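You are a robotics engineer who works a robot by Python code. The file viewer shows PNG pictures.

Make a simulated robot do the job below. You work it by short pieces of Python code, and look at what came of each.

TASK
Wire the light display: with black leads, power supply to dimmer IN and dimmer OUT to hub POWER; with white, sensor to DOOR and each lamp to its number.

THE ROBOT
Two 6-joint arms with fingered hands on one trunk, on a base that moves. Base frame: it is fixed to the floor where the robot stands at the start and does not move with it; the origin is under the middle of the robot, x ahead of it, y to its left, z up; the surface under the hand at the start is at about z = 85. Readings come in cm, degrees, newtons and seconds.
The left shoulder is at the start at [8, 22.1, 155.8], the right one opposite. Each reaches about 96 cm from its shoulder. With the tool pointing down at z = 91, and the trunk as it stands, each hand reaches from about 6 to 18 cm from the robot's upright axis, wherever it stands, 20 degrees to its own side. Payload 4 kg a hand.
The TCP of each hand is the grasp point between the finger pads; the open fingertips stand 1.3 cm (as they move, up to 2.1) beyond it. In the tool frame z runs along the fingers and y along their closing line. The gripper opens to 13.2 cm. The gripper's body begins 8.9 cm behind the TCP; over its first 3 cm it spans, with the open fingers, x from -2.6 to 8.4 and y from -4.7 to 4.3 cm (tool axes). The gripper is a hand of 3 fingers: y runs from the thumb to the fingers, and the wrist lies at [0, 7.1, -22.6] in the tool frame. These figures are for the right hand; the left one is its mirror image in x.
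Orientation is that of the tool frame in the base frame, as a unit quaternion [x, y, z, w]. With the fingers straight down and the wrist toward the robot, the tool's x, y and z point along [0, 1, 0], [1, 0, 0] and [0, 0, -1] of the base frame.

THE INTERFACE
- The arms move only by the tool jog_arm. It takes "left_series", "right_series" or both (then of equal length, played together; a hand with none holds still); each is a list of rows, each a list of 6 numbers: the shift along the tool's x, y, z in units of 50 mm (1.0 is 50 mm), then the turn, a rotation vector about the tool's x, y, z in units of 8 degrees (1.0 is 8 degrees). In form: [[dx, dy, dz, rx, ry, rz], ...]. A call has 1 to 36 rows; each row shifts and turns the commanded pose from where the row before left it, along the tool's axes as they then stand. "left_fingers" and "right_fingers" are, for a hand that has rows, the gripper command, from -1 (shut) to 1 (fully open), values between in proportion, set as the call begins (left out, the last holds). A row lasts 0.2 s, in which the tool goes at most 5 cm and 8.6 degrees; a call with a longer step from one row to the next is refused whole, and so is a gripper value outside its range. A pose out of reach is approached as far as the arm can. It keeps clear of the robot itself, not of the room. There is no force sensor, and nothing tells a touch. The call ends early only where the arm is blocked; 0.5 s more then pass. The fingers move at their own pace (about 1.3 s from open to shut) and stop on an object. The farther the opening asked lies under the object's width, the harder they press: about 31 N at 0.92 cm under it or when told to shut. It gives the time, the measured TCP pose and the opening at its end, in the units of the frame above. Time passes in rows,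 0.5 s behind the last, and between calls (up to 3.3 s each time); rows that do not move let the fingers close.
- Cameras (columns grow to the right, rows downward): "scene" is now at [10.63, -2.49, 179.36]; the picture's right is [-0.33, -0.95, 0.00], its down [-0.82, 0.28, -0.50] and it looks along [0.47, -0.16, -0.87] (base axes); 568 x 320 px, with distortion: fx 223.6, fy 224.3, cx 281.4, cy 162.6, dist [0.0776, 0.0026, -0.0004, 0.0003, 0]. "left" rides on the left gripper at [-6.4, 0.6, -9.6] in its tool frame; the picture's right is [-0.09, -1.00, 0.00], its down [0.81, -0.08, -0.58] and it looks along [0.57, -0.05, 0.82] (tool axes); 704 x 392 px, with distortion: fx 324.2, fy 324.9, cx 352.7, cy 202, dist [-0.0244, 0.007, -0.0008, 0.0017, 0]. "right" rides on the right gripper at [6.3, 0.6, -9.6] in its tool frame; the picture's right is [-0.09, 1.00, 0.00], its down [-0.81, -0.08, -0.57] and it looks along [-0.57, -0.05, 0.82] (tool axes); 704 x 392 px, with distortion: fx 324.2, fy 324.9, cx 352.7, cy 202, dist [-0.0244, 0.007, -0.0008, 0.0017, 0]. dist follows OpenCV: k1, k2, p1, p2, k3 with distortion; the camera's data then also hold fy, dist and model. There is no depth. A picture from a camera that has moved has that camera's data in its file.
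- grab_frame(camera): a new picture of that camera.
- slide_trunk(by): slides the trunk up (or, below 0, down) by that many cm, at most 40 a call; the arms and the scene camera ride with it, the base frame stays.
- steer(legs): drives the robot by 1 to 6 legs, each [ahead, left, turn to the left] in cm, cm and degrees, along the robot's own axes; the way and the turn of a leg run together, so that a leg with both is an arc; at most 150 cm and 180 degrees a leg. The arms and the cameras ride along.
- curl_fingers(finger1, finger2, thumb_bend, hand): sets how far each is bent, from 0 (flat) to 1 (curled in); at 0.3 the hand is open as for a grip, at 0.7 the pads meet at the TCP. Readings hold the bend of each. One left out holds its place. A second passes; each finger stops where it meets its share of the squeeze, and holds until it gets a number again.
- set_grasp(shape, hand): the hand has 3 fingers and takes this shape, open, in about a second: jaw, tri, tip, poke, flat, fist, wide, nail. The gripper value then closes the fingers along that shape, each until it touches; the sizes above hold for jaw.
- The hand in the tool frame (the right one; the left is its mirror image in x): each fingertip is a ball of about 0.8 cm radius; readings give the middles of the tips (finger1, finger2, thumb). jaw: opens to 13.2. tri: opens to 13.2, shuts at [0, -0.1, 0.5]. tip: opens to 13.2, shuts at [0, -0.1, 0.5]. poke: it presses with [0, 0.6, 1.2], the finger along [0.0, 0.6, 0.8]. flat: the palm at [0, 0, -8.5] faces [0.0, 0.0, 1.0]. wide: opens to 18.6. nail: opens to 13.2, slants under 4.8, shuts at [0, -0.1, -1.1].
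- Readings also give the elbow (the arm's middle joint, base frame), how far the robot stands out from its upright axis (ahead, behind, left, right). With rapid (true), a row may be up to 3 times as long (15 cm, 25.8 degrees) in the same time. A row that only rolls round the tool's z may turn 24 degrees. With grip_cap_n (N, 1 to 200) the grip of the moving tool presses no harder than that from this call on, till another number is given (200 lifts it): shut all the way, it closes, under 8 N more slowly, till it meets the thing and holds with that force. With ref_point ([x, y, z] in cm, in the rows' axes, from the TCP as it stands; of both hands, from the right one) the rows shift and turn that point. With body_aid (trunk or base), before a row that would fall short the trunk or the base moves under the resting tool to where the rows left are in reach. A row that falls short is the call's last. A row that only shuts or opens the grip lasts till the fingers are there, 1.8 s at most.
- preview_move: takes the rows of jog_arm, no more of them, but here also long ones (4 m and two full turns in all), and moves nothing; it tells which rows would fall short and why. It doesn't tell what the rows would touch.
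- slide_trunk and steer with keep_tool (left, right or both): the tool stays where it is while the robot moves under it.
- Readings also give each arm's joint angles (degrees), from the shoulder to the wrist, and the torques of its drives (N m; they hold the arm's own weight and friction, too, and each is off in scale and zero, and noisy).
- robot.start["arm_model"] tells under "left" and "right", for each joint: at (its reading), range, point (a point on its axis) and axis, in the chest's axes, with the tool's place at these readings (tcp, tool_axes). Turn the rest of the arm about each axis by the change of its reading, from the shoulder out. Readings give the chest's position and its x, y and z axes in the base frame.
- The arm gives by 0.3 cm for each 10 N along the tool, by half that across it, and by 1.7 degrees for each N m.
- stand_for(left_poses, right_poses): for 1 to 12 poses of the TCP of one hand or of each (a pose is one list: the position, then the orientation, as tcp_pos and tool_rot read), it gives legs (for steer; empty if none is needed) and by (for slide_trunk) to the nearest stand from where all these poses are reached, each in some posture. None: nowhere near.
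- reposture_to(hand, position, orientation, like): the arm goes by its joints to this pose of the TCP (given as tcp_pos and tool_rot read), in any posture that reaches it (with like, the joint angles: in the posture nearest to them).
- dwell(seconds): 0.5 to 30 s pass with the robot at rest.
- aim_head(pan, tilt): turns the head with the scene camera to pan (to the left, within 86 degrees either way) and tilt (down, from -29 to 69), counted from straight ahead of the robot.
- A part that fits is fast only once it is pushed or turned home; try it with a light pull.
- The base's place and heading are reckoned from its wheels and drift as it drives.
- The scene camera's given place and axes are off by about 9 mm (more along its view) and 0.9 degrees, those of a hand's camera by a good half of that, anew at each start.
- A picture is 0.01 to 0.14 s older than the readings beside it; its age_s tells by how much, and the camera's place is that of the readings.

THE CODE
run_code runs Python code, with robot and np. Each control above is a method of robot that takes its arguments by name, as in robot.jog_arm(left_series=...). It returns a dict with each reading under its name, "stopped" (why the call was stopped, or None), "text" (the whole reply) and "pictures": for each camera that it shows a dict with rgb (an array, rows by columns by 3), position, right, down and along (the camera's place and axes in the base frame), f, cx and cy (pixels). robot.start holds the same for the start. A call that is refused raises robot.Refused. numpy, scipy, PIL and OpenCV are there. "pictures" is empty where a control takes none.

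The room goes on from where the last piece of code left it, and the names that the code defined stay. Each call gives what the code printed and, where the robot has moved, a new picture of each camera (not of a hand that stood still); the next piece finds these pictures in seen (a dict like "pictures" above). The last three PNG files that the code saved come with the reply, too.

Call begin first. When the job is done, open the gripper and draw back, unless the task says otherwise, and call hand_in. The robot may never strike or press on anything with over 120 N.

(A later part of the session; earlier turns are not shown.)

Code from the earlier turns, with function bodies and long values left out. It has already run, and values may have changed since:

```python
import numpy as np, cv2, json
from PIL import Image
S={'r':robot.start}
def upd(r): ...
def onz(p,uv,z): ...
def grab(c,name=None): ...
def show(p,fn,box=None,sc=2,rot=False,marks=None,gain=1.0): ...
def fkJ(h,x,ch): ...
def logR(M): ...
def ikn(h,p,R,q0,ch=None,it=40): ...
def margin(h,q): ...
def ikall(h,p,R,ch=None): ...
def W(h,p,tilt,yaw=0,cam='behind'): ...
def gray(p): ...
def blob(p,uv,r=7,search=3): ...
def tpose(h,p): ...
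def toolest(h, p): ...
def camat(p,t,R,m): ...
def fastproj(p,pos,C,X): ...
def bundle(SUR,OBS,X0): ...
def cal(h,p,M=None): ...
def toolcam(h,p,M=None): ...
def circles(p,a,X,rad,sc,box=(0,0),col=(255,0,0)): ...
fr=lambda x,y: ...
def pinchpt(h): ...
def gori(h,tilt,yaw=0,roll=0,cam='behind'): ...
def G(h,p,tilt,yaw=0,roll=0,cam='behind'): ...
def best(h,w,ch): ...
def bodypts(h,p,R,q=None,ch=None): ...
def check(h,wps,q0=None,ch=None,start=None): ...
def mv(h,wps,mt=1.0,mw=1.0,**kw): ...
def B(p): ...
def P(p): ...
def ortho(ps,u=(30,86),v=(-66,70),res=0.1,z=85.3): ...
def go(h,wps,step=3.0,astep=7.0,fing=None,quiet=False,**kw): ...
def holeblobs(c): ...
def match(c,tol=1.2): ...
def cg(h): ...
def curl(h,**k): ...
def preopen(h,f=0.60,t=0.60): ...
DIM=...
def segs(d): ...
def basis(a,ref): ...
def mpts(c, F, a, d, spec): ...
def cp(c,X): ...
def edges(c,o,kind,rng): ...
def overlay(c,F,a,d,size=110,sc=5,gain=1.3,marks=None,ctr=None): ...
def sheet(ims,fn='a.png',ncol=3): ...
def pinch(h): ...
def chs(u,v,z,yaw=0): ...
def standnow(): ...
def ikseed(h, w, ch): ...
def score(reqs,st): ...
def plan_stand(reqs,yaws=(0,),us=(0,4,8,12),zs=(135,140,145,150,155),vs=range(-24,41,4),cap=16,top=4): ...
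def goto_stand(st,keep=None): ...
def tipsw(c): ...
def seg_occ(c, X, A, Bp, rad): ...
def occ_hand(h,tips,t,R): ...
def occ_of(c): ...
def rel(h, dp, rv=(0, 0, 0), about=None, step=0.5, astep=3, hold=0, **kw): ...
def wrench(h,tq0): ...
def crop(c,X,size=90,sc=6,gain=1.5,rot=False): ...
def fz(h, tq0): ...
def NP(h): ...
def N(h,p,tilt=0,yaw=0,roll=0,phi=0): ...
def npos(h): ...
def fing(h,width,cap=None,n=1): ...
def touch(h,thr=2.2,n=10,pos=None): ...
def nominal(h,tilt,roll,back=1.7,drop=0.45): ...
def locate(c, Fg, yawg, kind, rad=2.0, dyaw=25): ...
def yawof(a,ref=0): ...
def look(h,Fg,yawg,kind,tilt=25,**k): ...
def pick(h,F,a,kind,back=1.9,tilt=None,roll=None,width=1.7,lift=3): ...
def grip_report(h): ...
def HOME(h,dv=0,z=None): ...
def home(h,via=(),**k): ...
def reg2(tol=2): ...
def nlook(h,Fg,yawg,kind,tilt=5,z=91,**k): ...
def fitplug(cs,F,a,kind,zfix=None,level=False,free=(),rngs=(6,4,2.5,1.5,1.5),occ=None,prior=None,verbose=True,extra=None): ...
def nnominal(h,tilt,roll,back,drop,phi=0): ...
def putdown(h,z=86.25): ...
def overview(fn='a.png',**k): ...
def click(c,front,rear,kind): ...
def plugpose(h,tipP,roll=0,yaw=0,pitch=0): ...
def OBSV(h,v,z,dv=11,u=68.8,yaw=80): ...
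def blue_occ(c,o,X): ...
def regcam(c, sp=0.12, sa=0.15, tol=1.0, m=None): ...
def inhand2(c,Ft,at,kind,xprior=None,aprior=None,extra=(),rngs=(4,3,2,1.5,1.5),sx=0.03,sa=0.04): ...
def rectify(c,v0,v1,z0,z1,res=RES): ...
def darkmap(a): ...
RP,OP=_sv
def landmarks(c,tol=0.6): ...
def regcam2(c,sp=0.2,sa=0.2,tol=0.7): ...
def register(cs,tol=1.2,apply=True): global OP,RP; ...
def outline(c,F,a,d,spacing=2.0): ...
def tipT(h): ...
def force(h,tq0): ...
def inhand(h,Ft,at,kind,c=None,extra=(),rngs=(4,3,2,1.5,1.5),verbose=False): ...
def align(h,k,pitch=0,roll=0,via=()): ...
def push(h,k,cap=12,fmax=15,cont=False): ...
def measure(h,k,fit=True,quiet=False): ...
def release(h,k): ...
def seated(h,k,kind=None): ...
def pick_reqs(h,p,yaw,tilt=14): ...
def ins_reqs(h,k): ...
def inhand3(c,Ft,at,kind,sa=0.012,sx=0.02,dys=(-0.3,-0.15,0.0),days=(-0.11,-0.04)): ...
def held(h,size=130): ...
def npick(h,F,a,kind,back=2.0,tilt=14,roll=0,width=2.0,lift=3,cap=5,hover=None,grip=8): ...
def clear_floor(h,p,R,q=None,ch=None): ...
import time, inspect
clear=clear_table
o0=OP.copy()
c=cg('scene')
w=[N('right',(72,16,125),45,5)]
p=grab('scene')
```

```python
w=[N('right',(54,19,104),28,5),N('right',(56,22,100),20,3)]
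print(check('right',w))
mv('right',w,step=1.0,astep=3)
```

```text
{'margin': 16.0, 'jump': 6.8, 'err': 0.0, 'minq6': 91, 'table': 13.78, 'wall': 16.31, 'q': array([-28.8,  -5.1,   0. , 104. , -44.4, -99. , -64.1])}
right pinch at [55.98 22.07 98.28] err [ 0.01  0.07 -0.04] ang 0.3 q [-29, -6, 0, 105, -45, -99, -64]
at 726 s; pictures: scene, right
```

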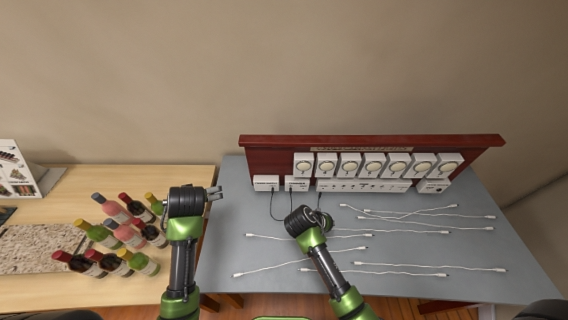

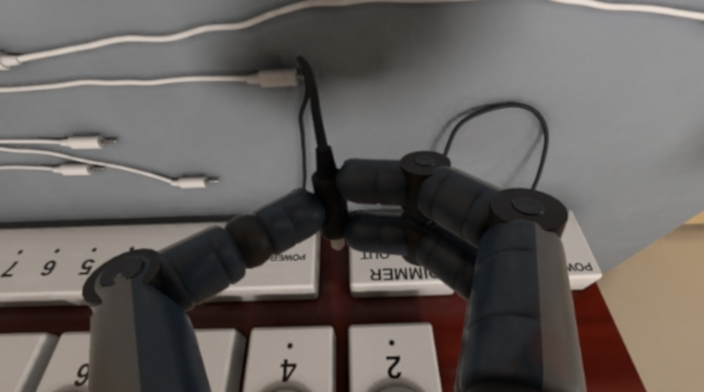

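```python
w=[N('right',(61,24,94),12,0),N('right',(67,24.5,90),4,0)]
print(check('right',w))
mv('right',w,step=1.0,astep=3)
sheet([held('right')],'a.png',1)
```

```text
{'margin': 16.4, 'jump': 12.7, 'err': 0.0, 'minq6': 89, 'table': 4.11, 'wall': 5.3, 'q': array([-22.4,  25.5,   0. ,  49.1, -37.8, -89.2, -60.6])}
right pinch at [66.48 24.51 88.38] err [-0.03  0.01 -0.01] ang 0.3 q [-23, 24, 0, 51, -38, -90, -61]
held [-1.44 -0.45 -0.54] [-1. -0.  0.] [(57, 129)] tips [[1.24, 0.73, -1.12], [-1.23, 0.71, -1.14], [0.0, -1.46, -1.3]]
at 730 s; pictures: scene, right, a.png
```

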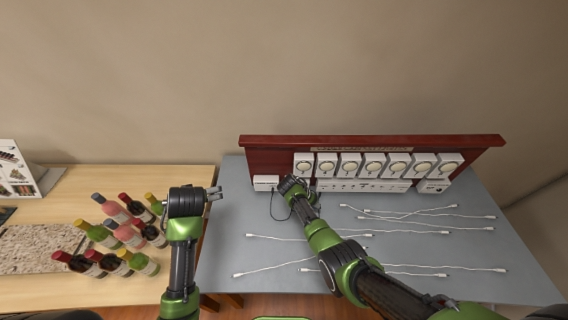

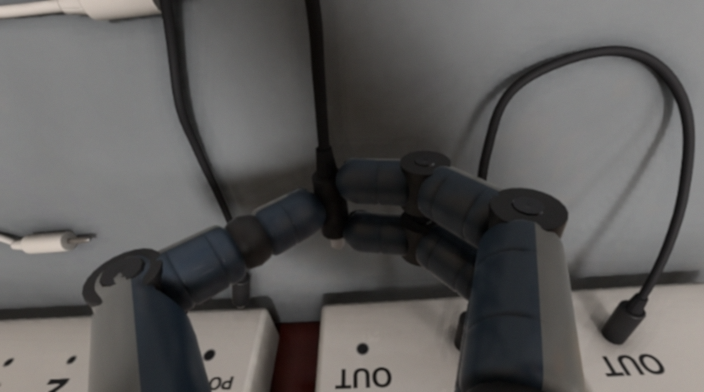

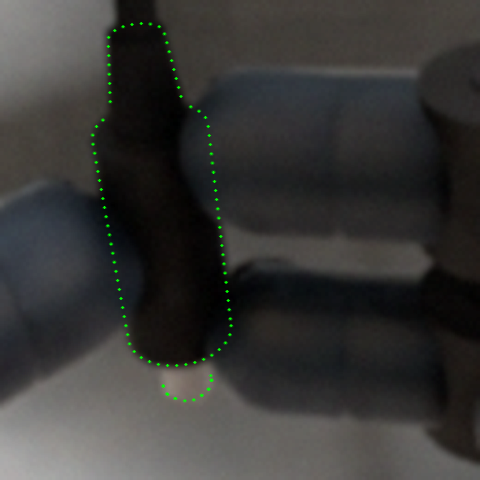

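```python
c=cg('right')
Image.fromarray(np.clip(c['rgb'][200:350,170:320].astype(float)*1.8,0,255).astype(np.uint8)).resize((900,900),Image.LANCZOS).save('a.png')
```

```text
at 730 s; pictures: a.png
```

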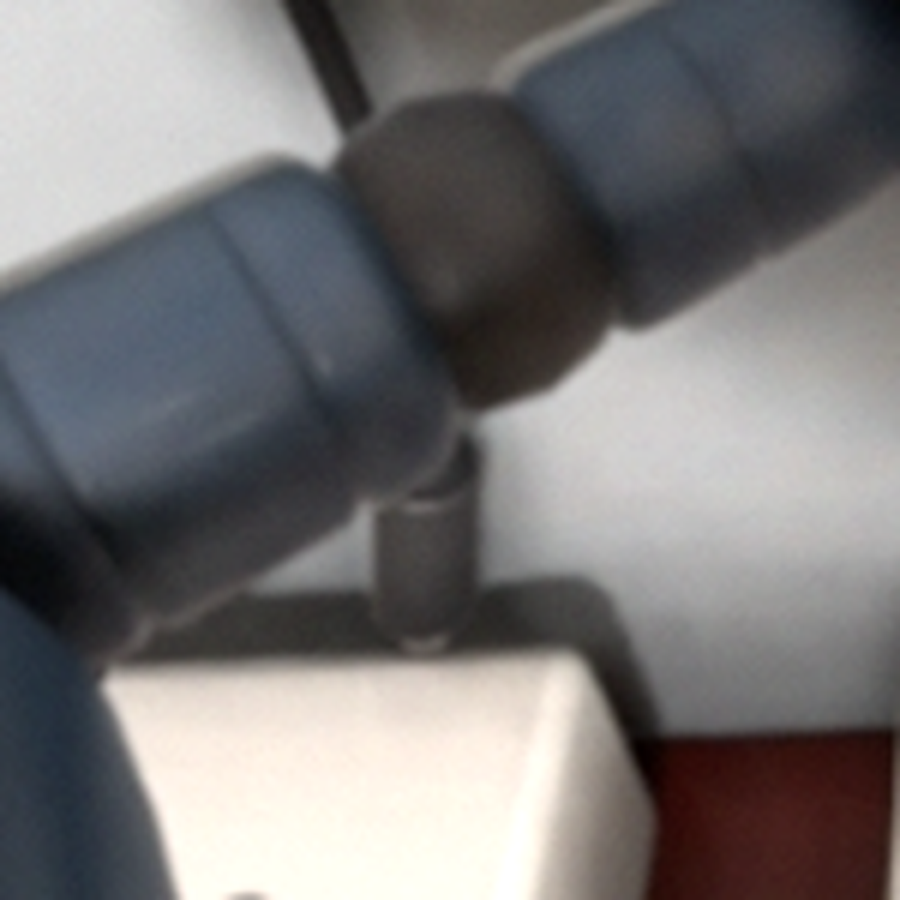

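```python
print(P(onz(c,(241,305),85.68)[0]))
w=[N('right',(60,22,99),15,0),N('right',(52,18,107),25,0),N('right',(49,17,108),28,0)]
print(check('right',w))
mv('right',w,step=1.0,astep=3)
```

```text
[78.95 15.79 85.68]
{'margin': 11.6, 'jump': 12.7, 'err': 0.0, 'minq6': 94, 'table': 6.3, 'wall': 8.01, 'q': array([ -29.6,  -20.3,    0. ,  128.5,  -48.9, -102.5,  -63.8])}
right pinch at [ 49.1   17.02 106.27] err [-0.11  0.02 -0.06] ang 0.3 q [-30, -21, 0, 129, -49, -103, -63]
at 736 s; pictures: scene, right
```

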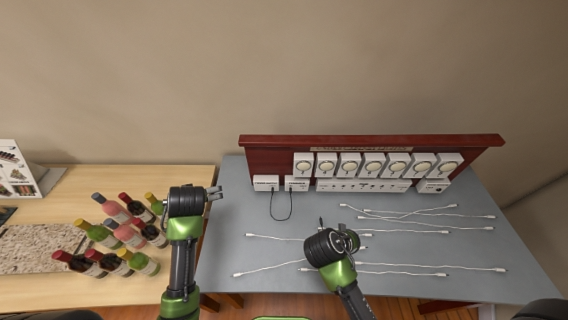

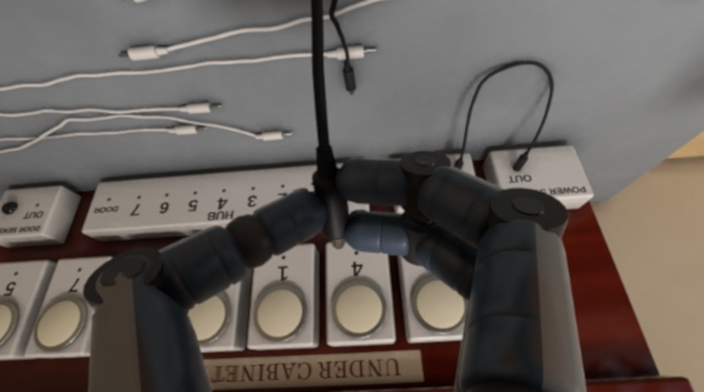

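```python
w=[N('right',(56,15,118),40,5),N('right',(60,15,125),47,5),N('right',(66,15,125),45,5)]
w2=[N('right',(66,15,119),42,5),N('right',(62,15.5,114),38,5),N('right',(58,17,107),30,5),N('right',(57,21,100),20,3)]
print(check('right',w+w2))
mv('right',w,step=1.0,astep=3); upd(robot.dwell(seconds=1.5))
mv('right',w2,step=1.0,astep=3)
```

```text
{'margin': 7.8, 'jump': 5.2, 'err': 0.0, 'minq6': 89, 'table': 13.78, 'wall': 10.64, 'q': array([-26.5,  -4.5,   0. , 103. , -44.3, -97.1, -65.6])}
right pinch at [ 66.87  14.99 123.5 ] err [ 0.18 -0.07  0.03] ang 0.4 q [-15, 3, 0, 131, -47, -94, -84]
right pinch at [56.7  20.86 98.24] err [-0.27 -0.14 -0.08] ang 0.2 q [-27, -6, 0, 105, -44, -98, -66]
at 751 s; pictures: scene, right
```

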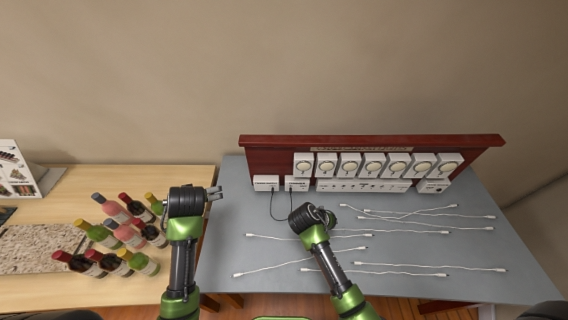

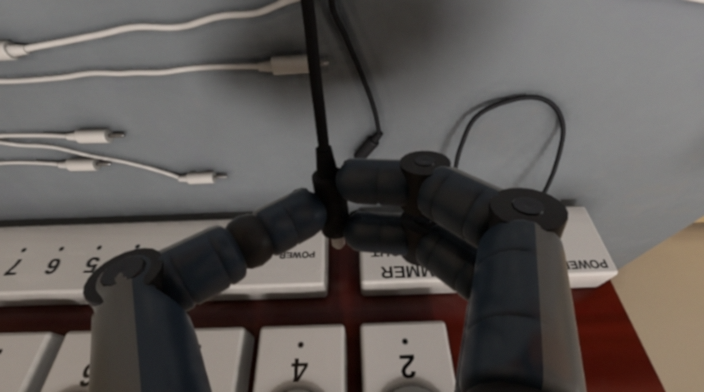

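```python
w=[N('right',(62,16,95),12,0),N('right',(69,14,90),3,0)]
print(check('right',w))
mv('right',w,step=1.0,astep=3)
sheet([held('right')],'a.png',1)
```

```text
{'margin': 19.4, 'jump': 14.0, 'err': 0.0, 'minq6': 83, 'table': 4.14, 'wall': 2.92, 'q': array([-10.4,  23.8,   0. ,  51.9, -40. , -83.5, -71. ])}
right pinch at [68.47 13.92 88.51] err [-0.01 -0.09  0.11] ang 0.2 q [-10, 23, 0, 54, -40, -84, -72]
held [-1.44 -0.43 -0.49] [-1.    0.01 -0.  ] [(65, 129)] tips [[1.24, 0.73, -1.12], [-1.24, 0.72, -1.11], [0.03, -1.4, -1.35]]
at 756 s; pictures: scene, right, a.png
```

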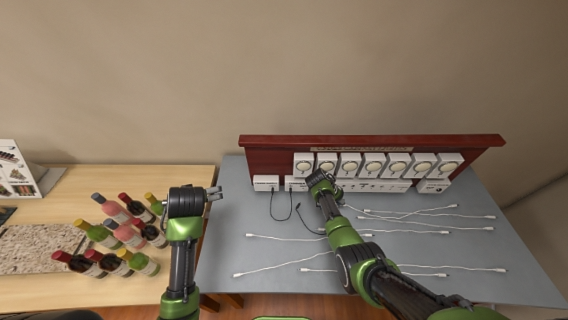

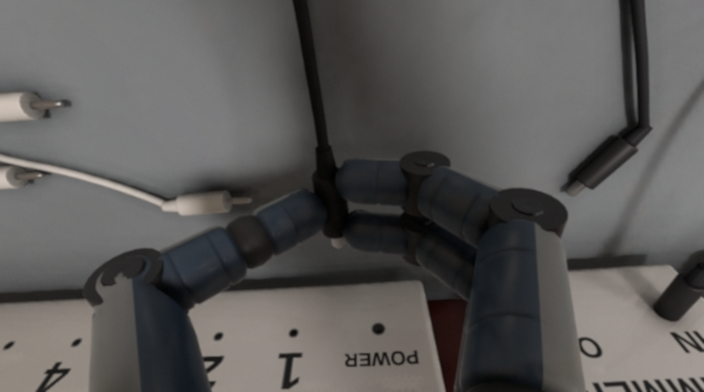

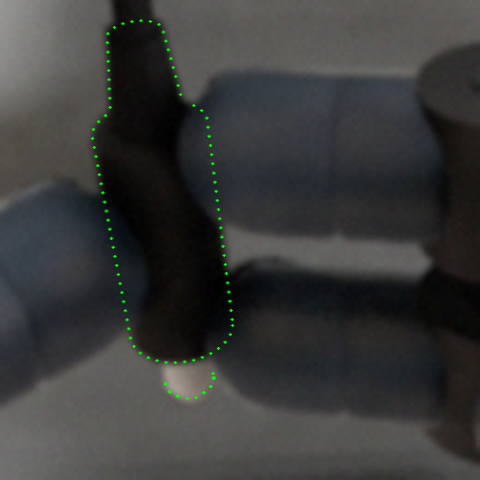

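```python
putdown('right',z=86.4)
c=cg('right'); Image.fromarray(np.clip(c['rgb'].astype(float)*1.5,0,255).astype(np.uint8)).resize((1408,784),Image.LANCZOS).save('a.png')
print(npos('right'))
```

```text
[68.94 13.89 92.33]
at 760 s; pictures: scene, right, a.png
```

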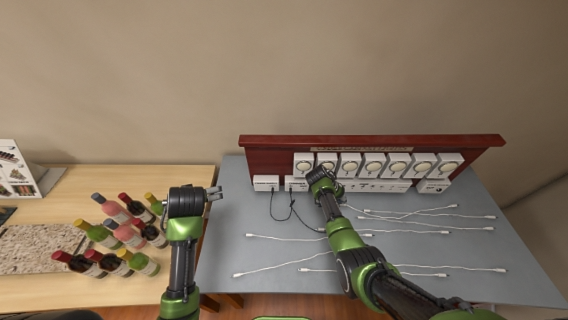

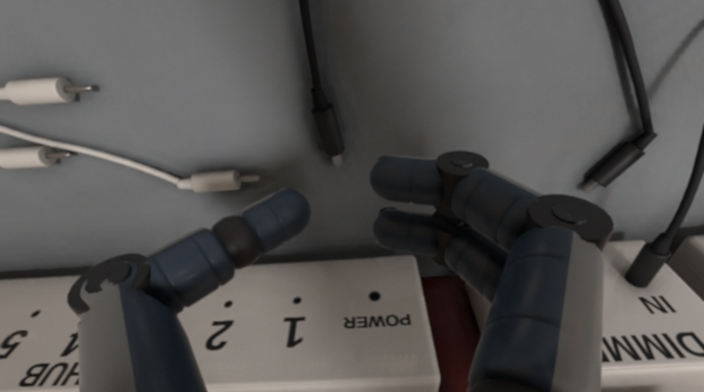

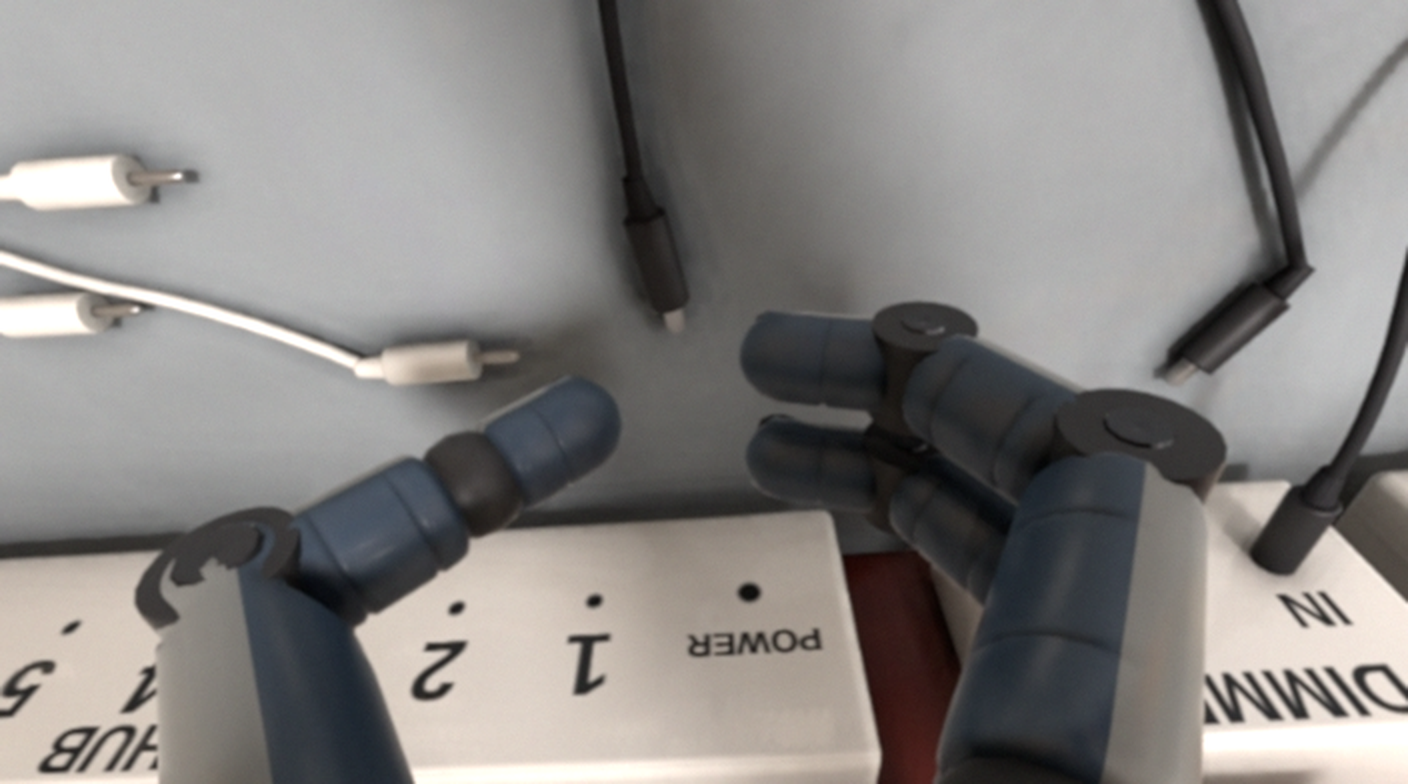

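```python
F1,a1=click(c,(335,152),(322,108),'b'); F2,a2=click(c,(595,184),(637,147),'b')
print(P(onz(c,(652,135),85.68)[0]),P(onz(c,(608,0),85.4)[0]))
print(check('right',[N('right',(68,26,95),5,-20)]))
mv('right',[N('right',(66,25,96),5,-10)])
```

```text
fit inliers [(76, 100)] bias [-0.19] 
located [70.24 13.3  85.68] yaw 8.4 score 0.24
fit inliers [(89, 110)] bias [-0.13] 
located [73.64 28.6  85.68] yaw -31.5 score 0.25
[70.84 30.55 85.68] [64.19 25.83 85.4 ]
{'margin': 10.1, 'jump': 5.8, 'err': 0.0, 'minq6': 91, 'table': 7.01, 'wall': 2.12, 'q': array([ -22.8,   29.8,    0. ,   50.7,  -32.3, -104.9,  -47. ])}
right pinch at [65.46 25.08 94.37] err [-0.09 -0.   -0.01] ang 0.2 q [-24, 21, 0, 66, -37, -106, -59]
at 761 s; pictures: scene, right
```

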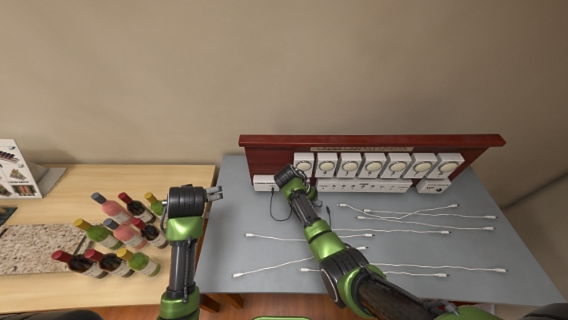

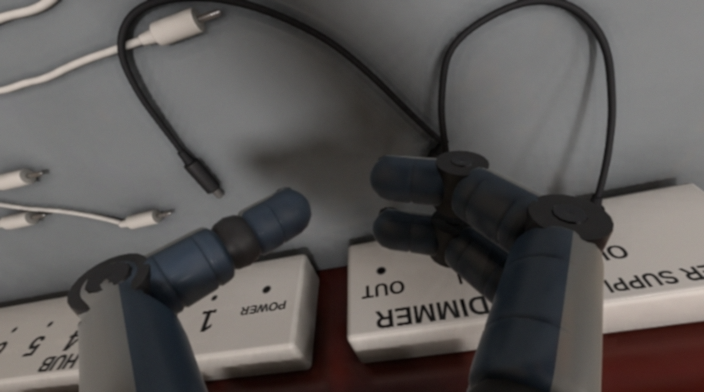

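```python
c=cg('right')
for px in [(430,140),(400,105),(375,78),(340,47),(300,25),(250,7),(445,60),(443,110)]: print(px,P(onz(c,px,85.35)[0]))
```

```text
(430, 140) [70.68 29.73 85.35]
(400, 105) [67.67 28.16 85.35]
(375, 78) [65.6  26.99 85.35]
(340, 47) [63.38 25.45 85.35]
(300, 25) [61.73 23.66 85.35]
(250, 7) [60.23 21.41 85.35]
(445, 60) [65.63 31.15 85.35]
(443, 110) [68.71 30.78 85.35]
at 761 s; pictures: none, as the robot has not moved
```

```python
def cordpinch(h,p,yaw,width=2.0,tilt=0,zup=91):
    mv(h,[N(h,(p[0],p[1],zup),tilt,yaw),N(h,(p[0],p[1],88.0),tilt,yaw)],mt=0,fing=-1+width/6.6,quiet=True,mw=0.3,grip_cap_n=30)
    c=cg(h); e=np.array([p[0],p[1],0])-P(c['t']+c['R']@NP(h)); rel(h,(e[0],e[1],86.5+0.021*tilt-npos(h)[2]),step=0.7)
    touch(h,pos=npos); fing(h,0,cap=5); rel(h,(0,0,1.6),step=0.8); print(S['r'][h+'_width'])
print(check('right',[N('right',(64.5,26.3,91),0,34),N('right',(64.5,26.3,86.5),0,34),N('right',(62.5,20,88),0,25)]))
cordpinch('right',(64.5,26.3),34)
```

```text
{'margin': 13.9, 'jump': 6.7, 'err': 0.0, 'minq6': 71, 'table': 0.67, 'wall': 6.24, 'q': array([-19. ,  11.8,   0. ,  65.8, -40.9, -76.7, -86.6])}
touch 5 [64.32 26.04 85.8 ] 3.9
0.0
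at 771 s; pictures: scene, right
```

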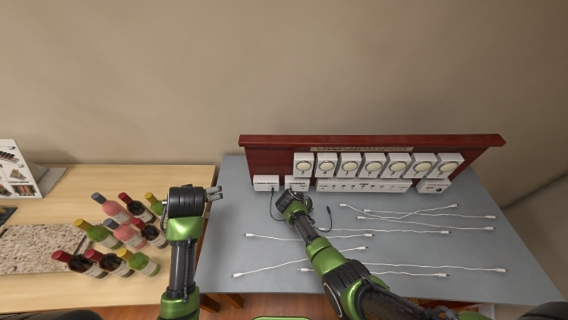

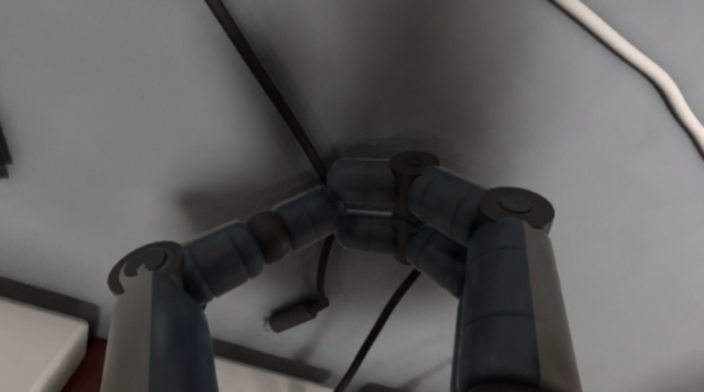

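```python
rel(h:='right',(-3.0,-4.5,0.8),(0,0,-15),step=0.7)
print(npos('right'))
```

```text
[61.39 21.39 87.88]
at 773 s; pictures: scene, right
```

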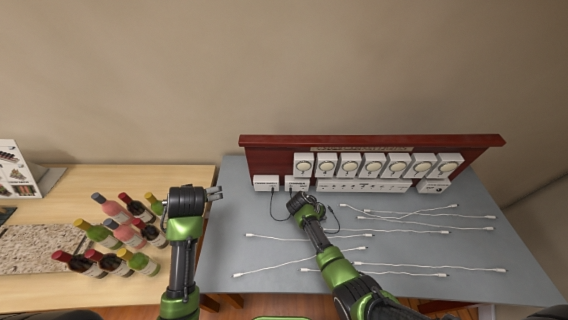

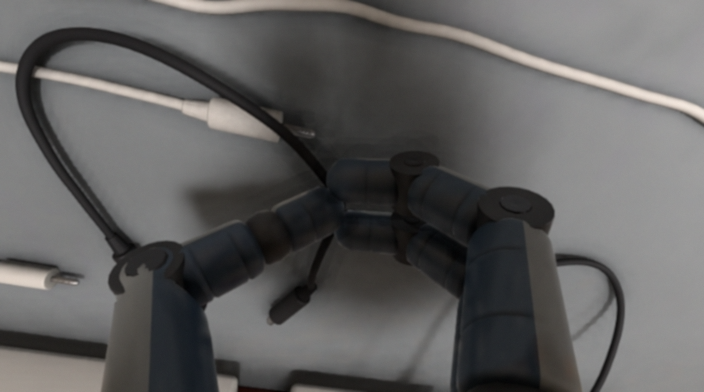

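```python
rel('right',(0.5,0.5,-0.9),step=0.7); fing('right',1.6); rel('right',(0,0,3),step=1.5)
mv('right',[N('right',(68,20,93),5,0)],fing=-1+2.3/6.6)
c=cg('right')
```

```text
right pinch at [67.64 20.05 91.48] err [0.1  0.05 0.1 ] ang 0.4 q [-18, 20, 0, 62, -39, -92, -68]
at 778 s; pictures: scene, right
```

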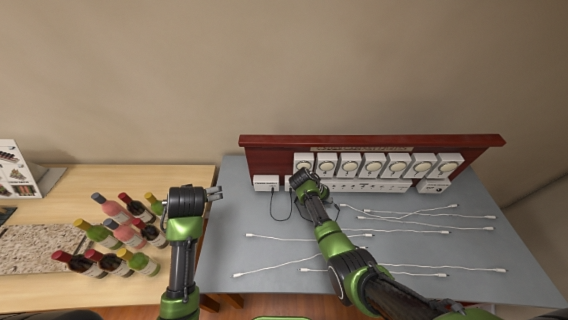

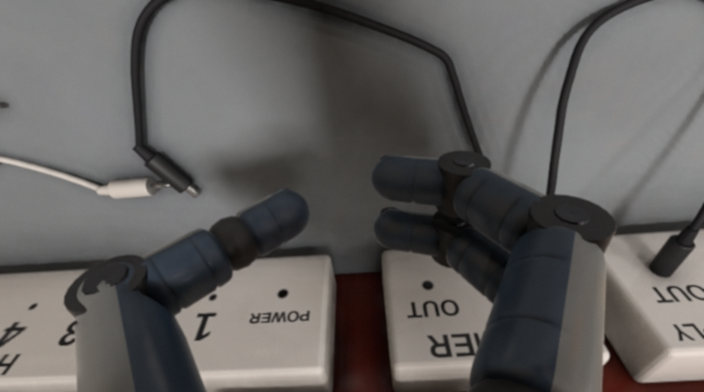

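```python
F1,a1=click(c,(188,186),(152,158),'b')
mv('right',[N('right',(71,26.5,93),5,0)],mw=0.5)
c=cg('right')
```

```text
fit inliers [(75, 96)] bias [0.15] 
located [71.85  9.65 85.68] yaw 28.1 score 0.24
right pinch at [70.5  26.48 91.3 ] err [-0.04 -0.02 -0.08] ang 0.3 q [-23, 31, 0, 45, -38, -90, -60]
at 780 s; pictures: scene, right
```

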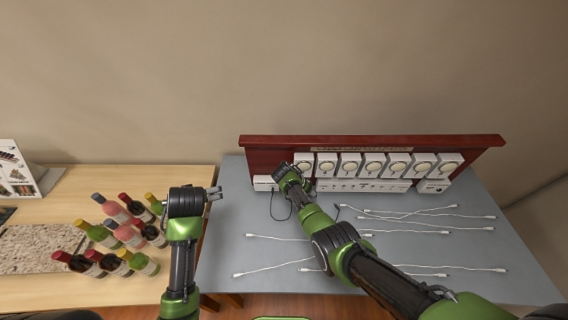

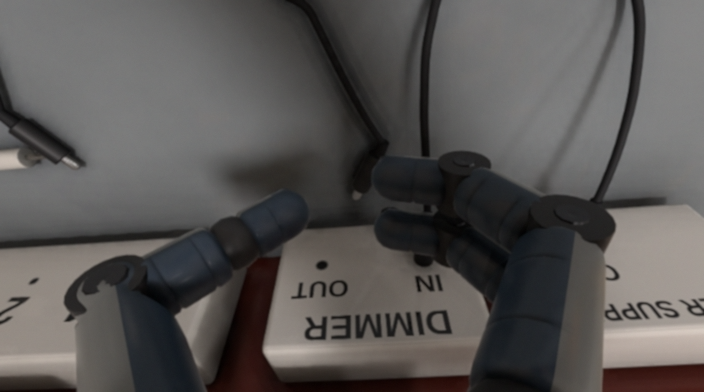

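```python
mv('right',[N('right',(63,17,99),5,0)],mw=0.5)
c=cg('right')
```

```text
right pinch at [62.71 16.96 97.52] err [ 0.17 -0.04  0.14] ang 0.4 q [-16, 10, 0, 87, -41, -101, -80]
at 781 s; pictures: scene, right
```

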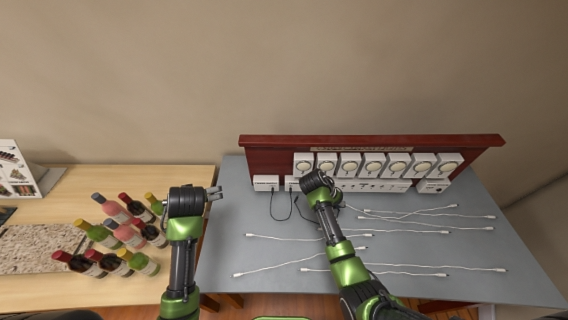

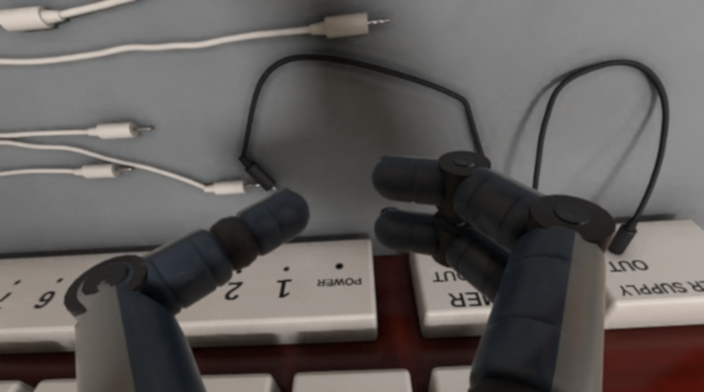

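```python
pa,pb=P(onz(c,(400,75),85.35)[0]),P(onz(c,(435,86),85.35)[0]); p=(pa+pb)/2; yw=yawof(B(pb)-B(pa)); print(p,yw)
print(check('right',[N('right',(p[0],p[1],91),0,yw),N('right',(p[0],p[1],86.5),0,yw),N('right',(p[0]-6,p[1]-1,89),0,yw)]))
```

```text
[63.94 21.95 85.35] 68.73598601452778
{'margin': 18.5, 'jump': 6.6, 'err': 0.0, 'minq6': 48, 'table': 0.68, 'wall': 8.28, 'q': array([ -19. ,   -2.7,    0. ,   84.9,  -30.8,  -53.9, -127.6])}
at 781 s; pictures: none, as the robot has not moved
```

```python
cordpinch('right',p,yw,width=1.8)
rel('right',(-6.0,-1.5,1.0),step=0.7); print(npos('right'))
```

```text
touch 5 [63.74 21.82 85.89] 4.5
0.0
[58.05 20.24 88.29]
at 794 s; pictures: scene, right
```

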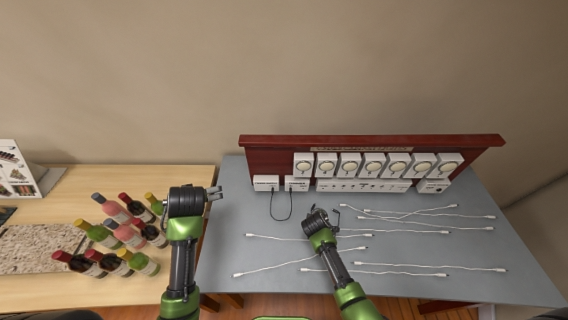

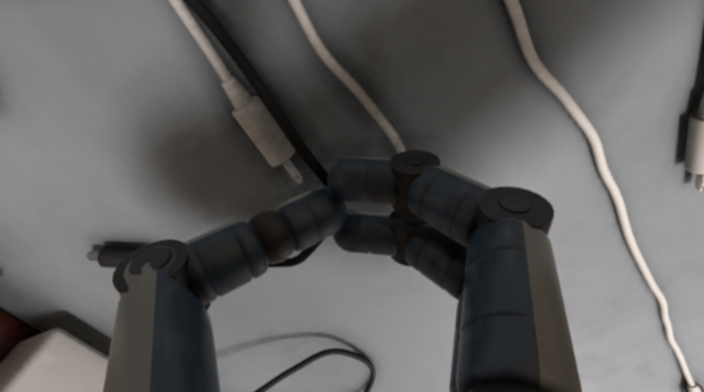

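```python
rel('right',(0,0,-0.8),step=0.7); fing('right',1.4); rel('right',(0,0,4),step=1.5)
mv('right',[N('right',(66,22,96),5,0)],fing=-1+2.3/6.6)
c=cg('right')
```

```text
right pinch at [65.63 21.95 94.2 ] err [ 0.09 -0.05 -0.18] ang 0.3 q [-20, 17, 0, 72, -39, -99, -71]
at 799 s; pictures: scene, right
```

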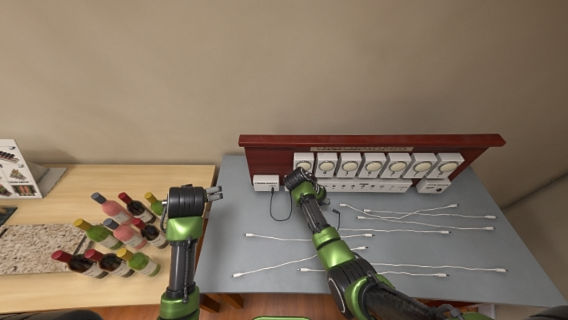

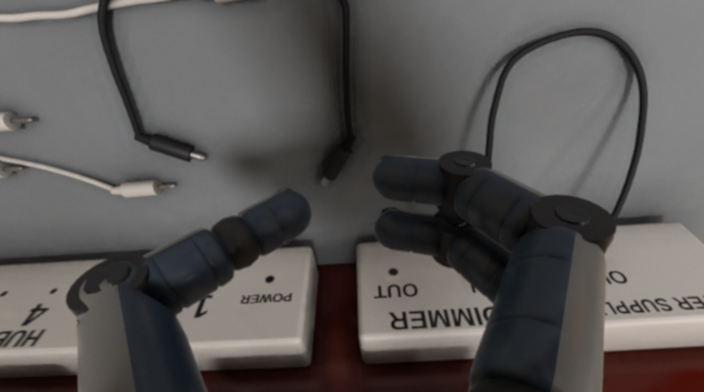

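```python
F,a=click(c,(329,176),(343,149),'b'); yw=yawof(a,0)
reqs=pick_reqs('right',P(F),yw)+ins_reqs('right','DO')+ins_reqs('right','HP')
plan_stand(reqs,us=(6,10,12),zs=(140,145,150,155),vs=range(26,40,2))
```

```text
fit inliers [(43, 67)] bias [-0.25] 
located [71.74 20.25 85.68] yaw -33.4 score 0.25
now [ 10.35  34.17 156.14  -0.  ] -50 [(7, (10, 38, 150, 0)), (7, (10, 36, 150, 0)), (7, (10, 34, 150, 0)), (5, (6, 38, 145, 0))]
at 799 s; pictures: none, as the robot has not moved
```

```python
upd(robot.slide_trunk(by=-6.5,keep_tool='right')); print(standnow(),npos('right'),npos('left'))
register([cg('right')],tol=1.0)
F,a,c=nlook('right',P(F),-30,'b',rad=1.2,dyaw=20)
sheet([overlay(c,F,a,DIM['b'],size=100,sc=5,gain=1.7)],'a.png',1)
```

```text
[ 10.52  34.04 149.76  -0.  ] [66.11 21.95 95.87] [ 59.77  58.77 109.05]
register n [21] d [ 0.11 -0.29 -0.11  0.04] rms 0.30
Traceback (most recent call last):
  File "code132", line 3, in <module>
    F,a,c=nlook('right',P(F),-30,'b',rad=1.2,dyaw=20)
          ~~~~~^^^^^^^^^^^^^^^^^^^^^^^^^^^^^^^^^^^^^^
  File "code51", line 7, in nlook
    mv(h,[(w[0]+[0,0,4],w[1]),w] if np.linalg.norm(pose(h)[0][:2]-w[0][:2])>6 else [w],fing=-1+2.3/6.6,quiet=True,grip_cap_n=30); c=cg(h); F,a=locate(c,Fg,yawg,kind,**k)
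    ~~^^^^^^^^^^^^^^^^^^^^^^^^^^^^^^^^^^^^^^^^^^^^^^^^^^^^^^^^^^^^^^^^^^^^^^^^^^^^^^^^^^^^^^^^^^^^^^^^^^^^^^^^^^^^^^^^^^^^^^^^^^
  File "code24", line 32, in mv
    if c['margin']<1 or c['err']>0.1 or c['jump']>35 or c['table']<mt or c['wall']<mw: raise RuntimeError('path check failed %s'%c)
                                                                                       ^^^^^^^^^^^^^^^^^^^^^^^^^^^^^^^^^^^^^^^^^^^^
RuntimeError: path check failed {'margin': 4.9, 'jump': 7.3, 'err': 0.0, 'minq6': 108, 'table': 5.09, 'wall': -1.05, 'q': array([ -16.8,   31.5,    0. ,   52.2,  -31.2, -109.7,  -45.3])}
at 801 s; pictures: scene, left
```

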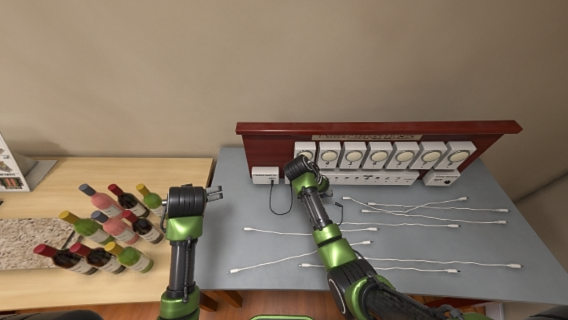

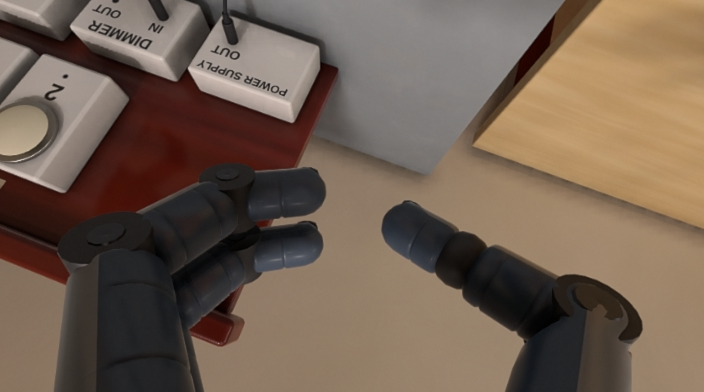

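```python
F,a,c=nlook('right',P(F),-30,'b',tilt=14,rad=1.2,dyaw=20)
sheet([overlay(c,F,a,DIM['b'],size=100,sc=5,gain=1.7)],'a.png',1)
```

```text
fit inliers [(84, 96)] bias [-0.2] 
located [71.64 20.49 85.68] yaw -33.5 score 0.24
at 803 s; pictures: scene, right, a.png
```

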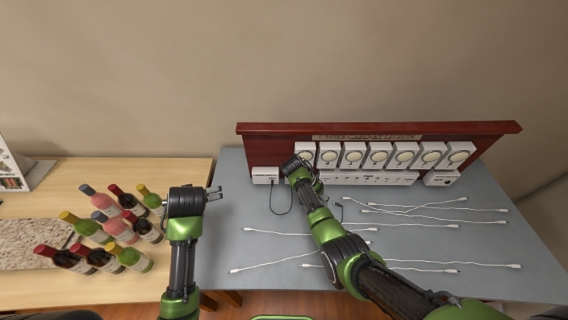

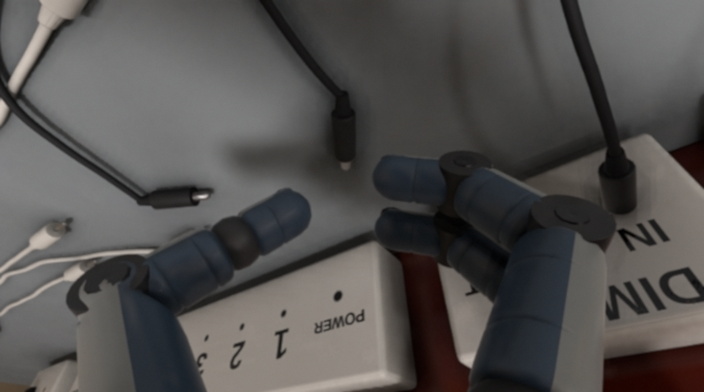

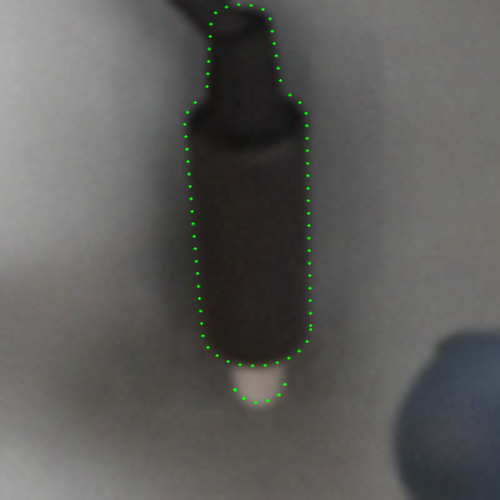

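```python
im=npick('right',F,a,'b',back=2.0,tilt=14); sheet([im],'a.png',1)
```

```text
touch 4 [70.19 21.56 86.16] 3.3
pre [-1.61  0.05 -0.23] closed [-1.62 -0.1  -0.2 ] [-0.96 -0.08  0.25] [(28, 99)] z 86.15
lifted [-1.74  0.06 -0.52] [-0.96 -0.11  0.25] [(9, 100)] [[1.12, 0.53, -1.17], [-1.23, 0.41, -1.16], [-0.08, -0.37, -1.33]]
at 812 s; pictures: scene, right, a.png
```

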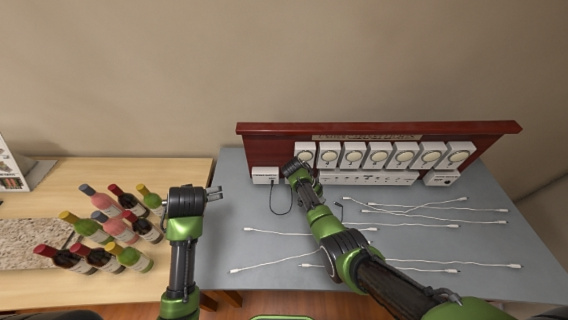

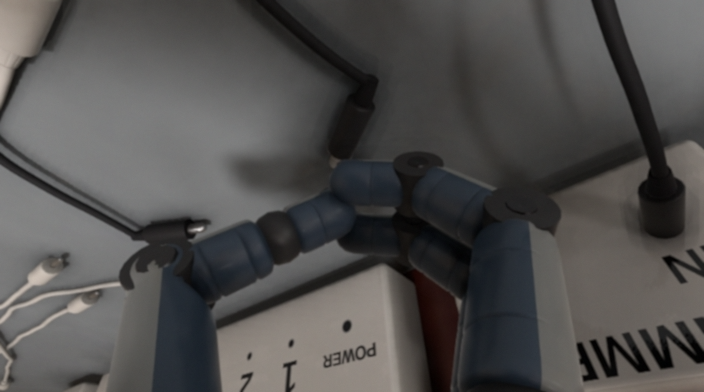

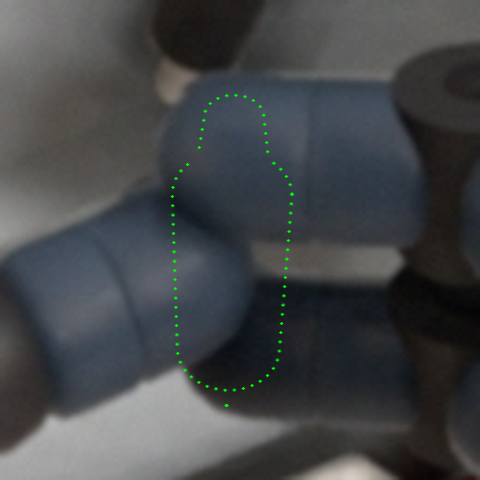

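```python
cc=S['closed']; print(cc['state']['right_fingertips'],cc['state']['right_width'])
Image.fromarray(np.clip(cc['rgb'][110:290,250:450].astype(float)*1.8,0,255).astype(np.uint8)).resize((1000,900),Image.LANCZOS).save('a.png')
```

```text
[[1.21, 1.23, -1.18], [-1.18, 1.14, -1.12], [-0.06, -1.14, -1.21]] 0.65
at 812 s; pictures: a.png
```

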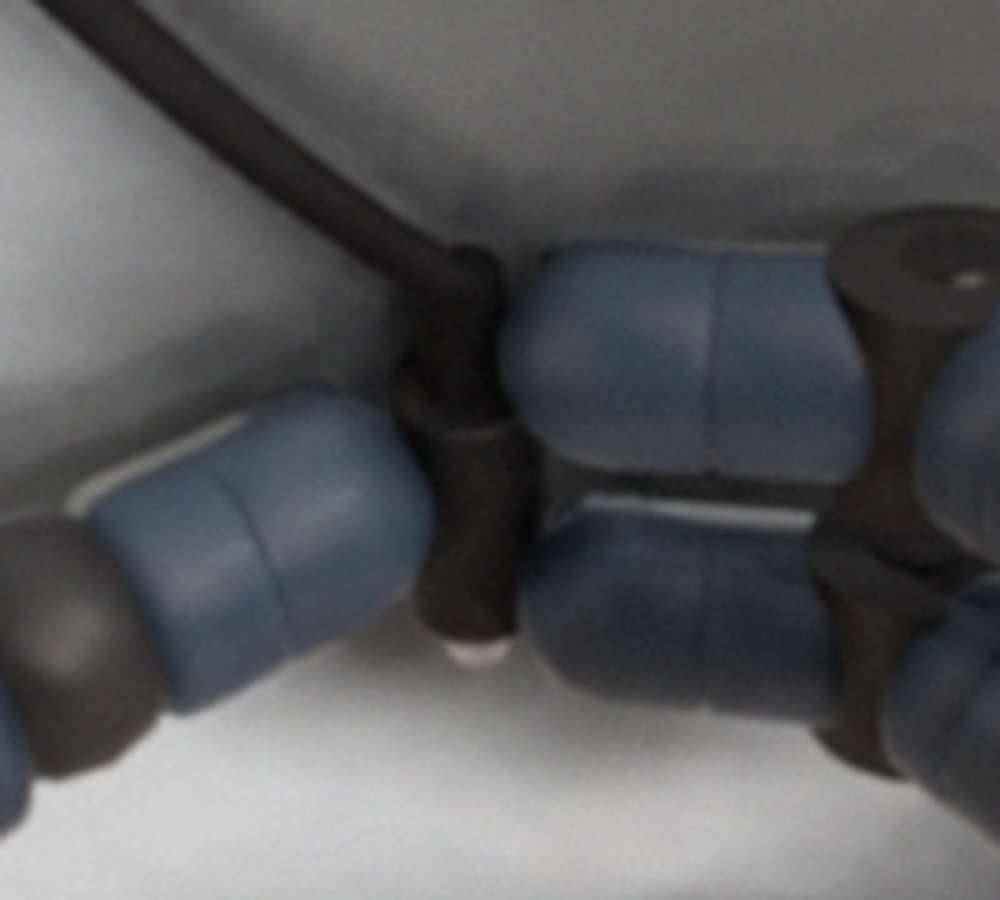

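```python
tips=np.array([[1.21,1.7,-1.12],[-1.2,1.7,-1.12],[0,-1.8,-1.18]]); tc=np.array([[1.21,1.15,-1.12],[-1.2,1.15,-1.12],[0,-1.15,-1.21]])
for roll in (0,-4,-6,-8):
    p_,R_=N('right',(70,20,86),14,0,roll); print(roll,[round(P(p_+R_@t)[2]-86,2) for t in tips],[round(P(p_+R_@t)[2]-86,2) for t in tc])
for t in (8,9,10,11,12,13,14,15):
    print(t,[round(clear('right',*N('right',(76.3,24.75,90.1),t,0,r))[1],2) for r in (0,-10,10,20,-20)])
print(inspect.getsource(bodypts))
fing('right',2.3,cap=30)
F,a,c=nlook('right',P(F),-45,'b',tilt=14,rad=1.5,dyaw=25)
```

```text
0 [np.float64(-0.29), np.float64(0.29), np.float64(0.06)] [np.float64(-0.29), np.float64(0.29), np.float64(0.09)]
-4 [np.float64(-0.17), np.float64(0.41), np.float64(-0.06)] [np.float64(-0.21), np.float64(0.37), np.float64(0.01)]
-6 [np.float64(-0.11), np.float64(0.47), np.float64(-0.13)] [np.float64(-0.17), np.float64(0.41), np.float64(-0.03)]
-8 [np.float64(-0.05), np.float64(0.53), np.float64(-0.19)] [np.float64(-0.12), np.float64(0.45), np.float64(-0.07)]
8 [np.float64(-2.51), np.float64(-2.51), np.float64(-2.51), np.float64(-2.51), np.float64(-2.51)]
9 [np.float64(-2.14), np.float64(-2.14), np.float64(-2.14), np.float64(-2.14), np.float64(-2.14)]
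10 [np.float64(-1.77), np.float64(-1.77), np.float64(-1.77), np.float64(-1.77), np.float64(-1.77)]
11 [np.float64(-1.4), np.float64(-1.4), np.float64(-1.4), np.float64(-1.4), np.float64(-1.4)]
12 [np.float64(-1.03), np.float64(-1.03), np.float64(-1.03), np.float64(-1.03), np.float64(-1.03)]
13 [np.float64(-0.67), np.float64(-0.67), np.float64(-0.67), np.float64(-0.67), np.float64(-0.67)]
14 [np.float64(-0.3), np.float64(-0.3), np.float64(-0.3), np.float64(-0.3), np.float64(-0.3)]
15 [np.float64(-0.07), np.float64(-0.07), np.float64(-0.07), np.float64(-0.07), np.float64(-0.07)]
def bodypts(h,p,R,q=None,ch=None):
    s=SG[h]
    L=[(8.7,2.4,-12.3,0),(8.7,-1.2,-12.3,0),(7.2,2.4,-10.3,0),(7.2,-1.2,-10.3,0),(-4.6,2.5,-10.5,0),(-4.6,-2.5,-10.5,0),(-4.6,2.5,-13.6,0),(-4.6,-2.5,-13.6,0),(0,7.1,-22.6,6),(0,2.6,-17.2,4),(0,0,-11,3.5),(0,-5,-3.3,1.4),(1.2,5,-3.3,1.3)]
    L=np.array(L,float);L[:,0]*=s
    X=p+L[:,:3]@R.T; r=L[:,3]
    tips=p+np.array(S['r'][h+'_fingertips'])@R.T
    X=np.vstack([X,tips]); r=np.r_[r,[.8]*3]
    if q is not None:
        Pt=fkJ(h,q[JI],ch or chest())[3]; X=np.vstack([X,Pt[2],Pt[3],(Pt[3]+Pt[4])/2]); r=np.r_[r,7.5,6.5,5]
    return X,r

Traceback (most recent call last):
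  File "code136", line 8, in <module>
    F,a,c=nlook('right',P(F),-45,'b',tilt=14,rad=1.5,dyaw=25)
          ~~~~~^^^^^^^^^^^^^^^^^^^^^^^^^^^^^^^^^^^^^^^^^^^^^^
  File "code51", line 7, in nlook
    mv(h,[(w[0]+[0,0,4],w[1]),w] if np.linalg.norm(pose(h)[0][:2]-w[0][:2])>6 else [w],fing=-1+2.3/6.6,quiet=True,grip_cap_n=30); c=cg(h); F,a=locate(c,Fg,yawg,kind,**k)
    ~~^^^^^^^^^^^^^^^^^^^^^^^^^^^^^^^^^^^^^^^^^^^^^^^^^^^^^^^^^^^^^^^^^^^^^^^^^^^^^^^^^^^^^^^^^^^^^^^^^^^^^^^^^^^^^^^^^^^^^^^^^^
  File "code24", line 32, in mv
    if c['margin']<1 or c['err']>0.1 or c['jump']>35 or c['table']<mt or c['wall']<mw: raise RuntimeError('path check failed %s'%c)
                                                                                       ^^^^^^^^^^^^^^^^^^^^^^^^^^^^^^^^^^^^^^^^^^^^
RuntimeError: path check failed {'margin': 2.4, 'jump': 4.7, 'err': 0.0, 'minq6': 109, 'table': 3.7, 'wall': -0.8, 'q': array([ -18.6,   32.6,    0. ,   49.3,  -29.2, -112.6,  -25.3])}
at 813 s; pictures: scene, right
```

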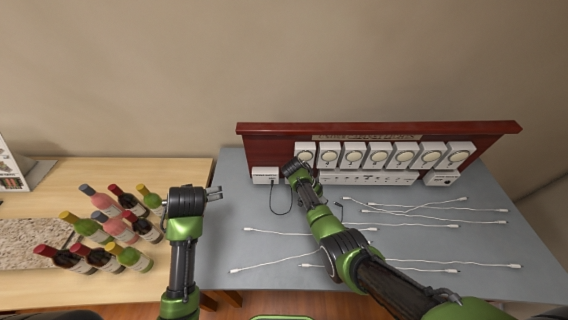

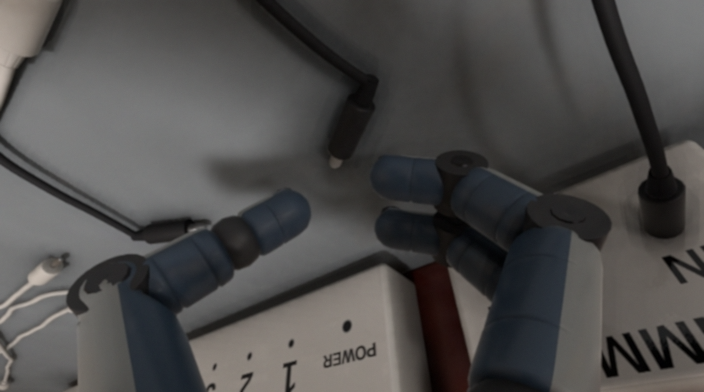

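```python
c=cg('right'); F,a=click(c,(340,157),(358,106),'b')
for y in (-30,-35,-40,-45):
    g=P(F-a*2.0); print(y,check('right',[N('right',(g[0],g[1],88.3),14,y,-7),N('right',(g[0],g[1],86.0),14,y,-7)]))
```

```text
fit inliers [(90, 125)] bias [-0.34] 
located [70.14 21.51 85.68] yaw -58.8 score 0.24
-30 {'margin': 10.9, 'jump': 5.8, 'err': 0.0, 'minq6': 98, 'table': -0.01, 'wall': 2.6, 'q': array([-19.4,  24.5,   0. ,  55.2, -30.1, -98.3, -34.3])}
-35 {'margin': 10.8, 'jump': 6.0, 'err': 0.0, 'minq6': 100, 'table': -0.01, 'wall': 3.34, 'q': array([ -19.4,   25.8,    0. ,   53.1,  -28.4, -100.1,  -29.6])}
-40 {'margin': 9.1, 'jump': 6.3, 'err': 0.0, 'minq6': 102, 'table': -0.01, 'wall': 1.97, 'q': array([ -19.3,   27.2,    0. ,   50.9,  -26.5, -101.6,  -24.9])}
-45 {'margin': 7.7, 'jump': 6.5, 'err': 0.0, 'minq6': 103, 'table': -0.01, 'wall': 1.65, 'q': array([ -19.1,   28.6,    0. ,   48.7,  -24.5, -102.8,  -20.1])}
at 813 s; pictures: none, as the robot has not moved
```

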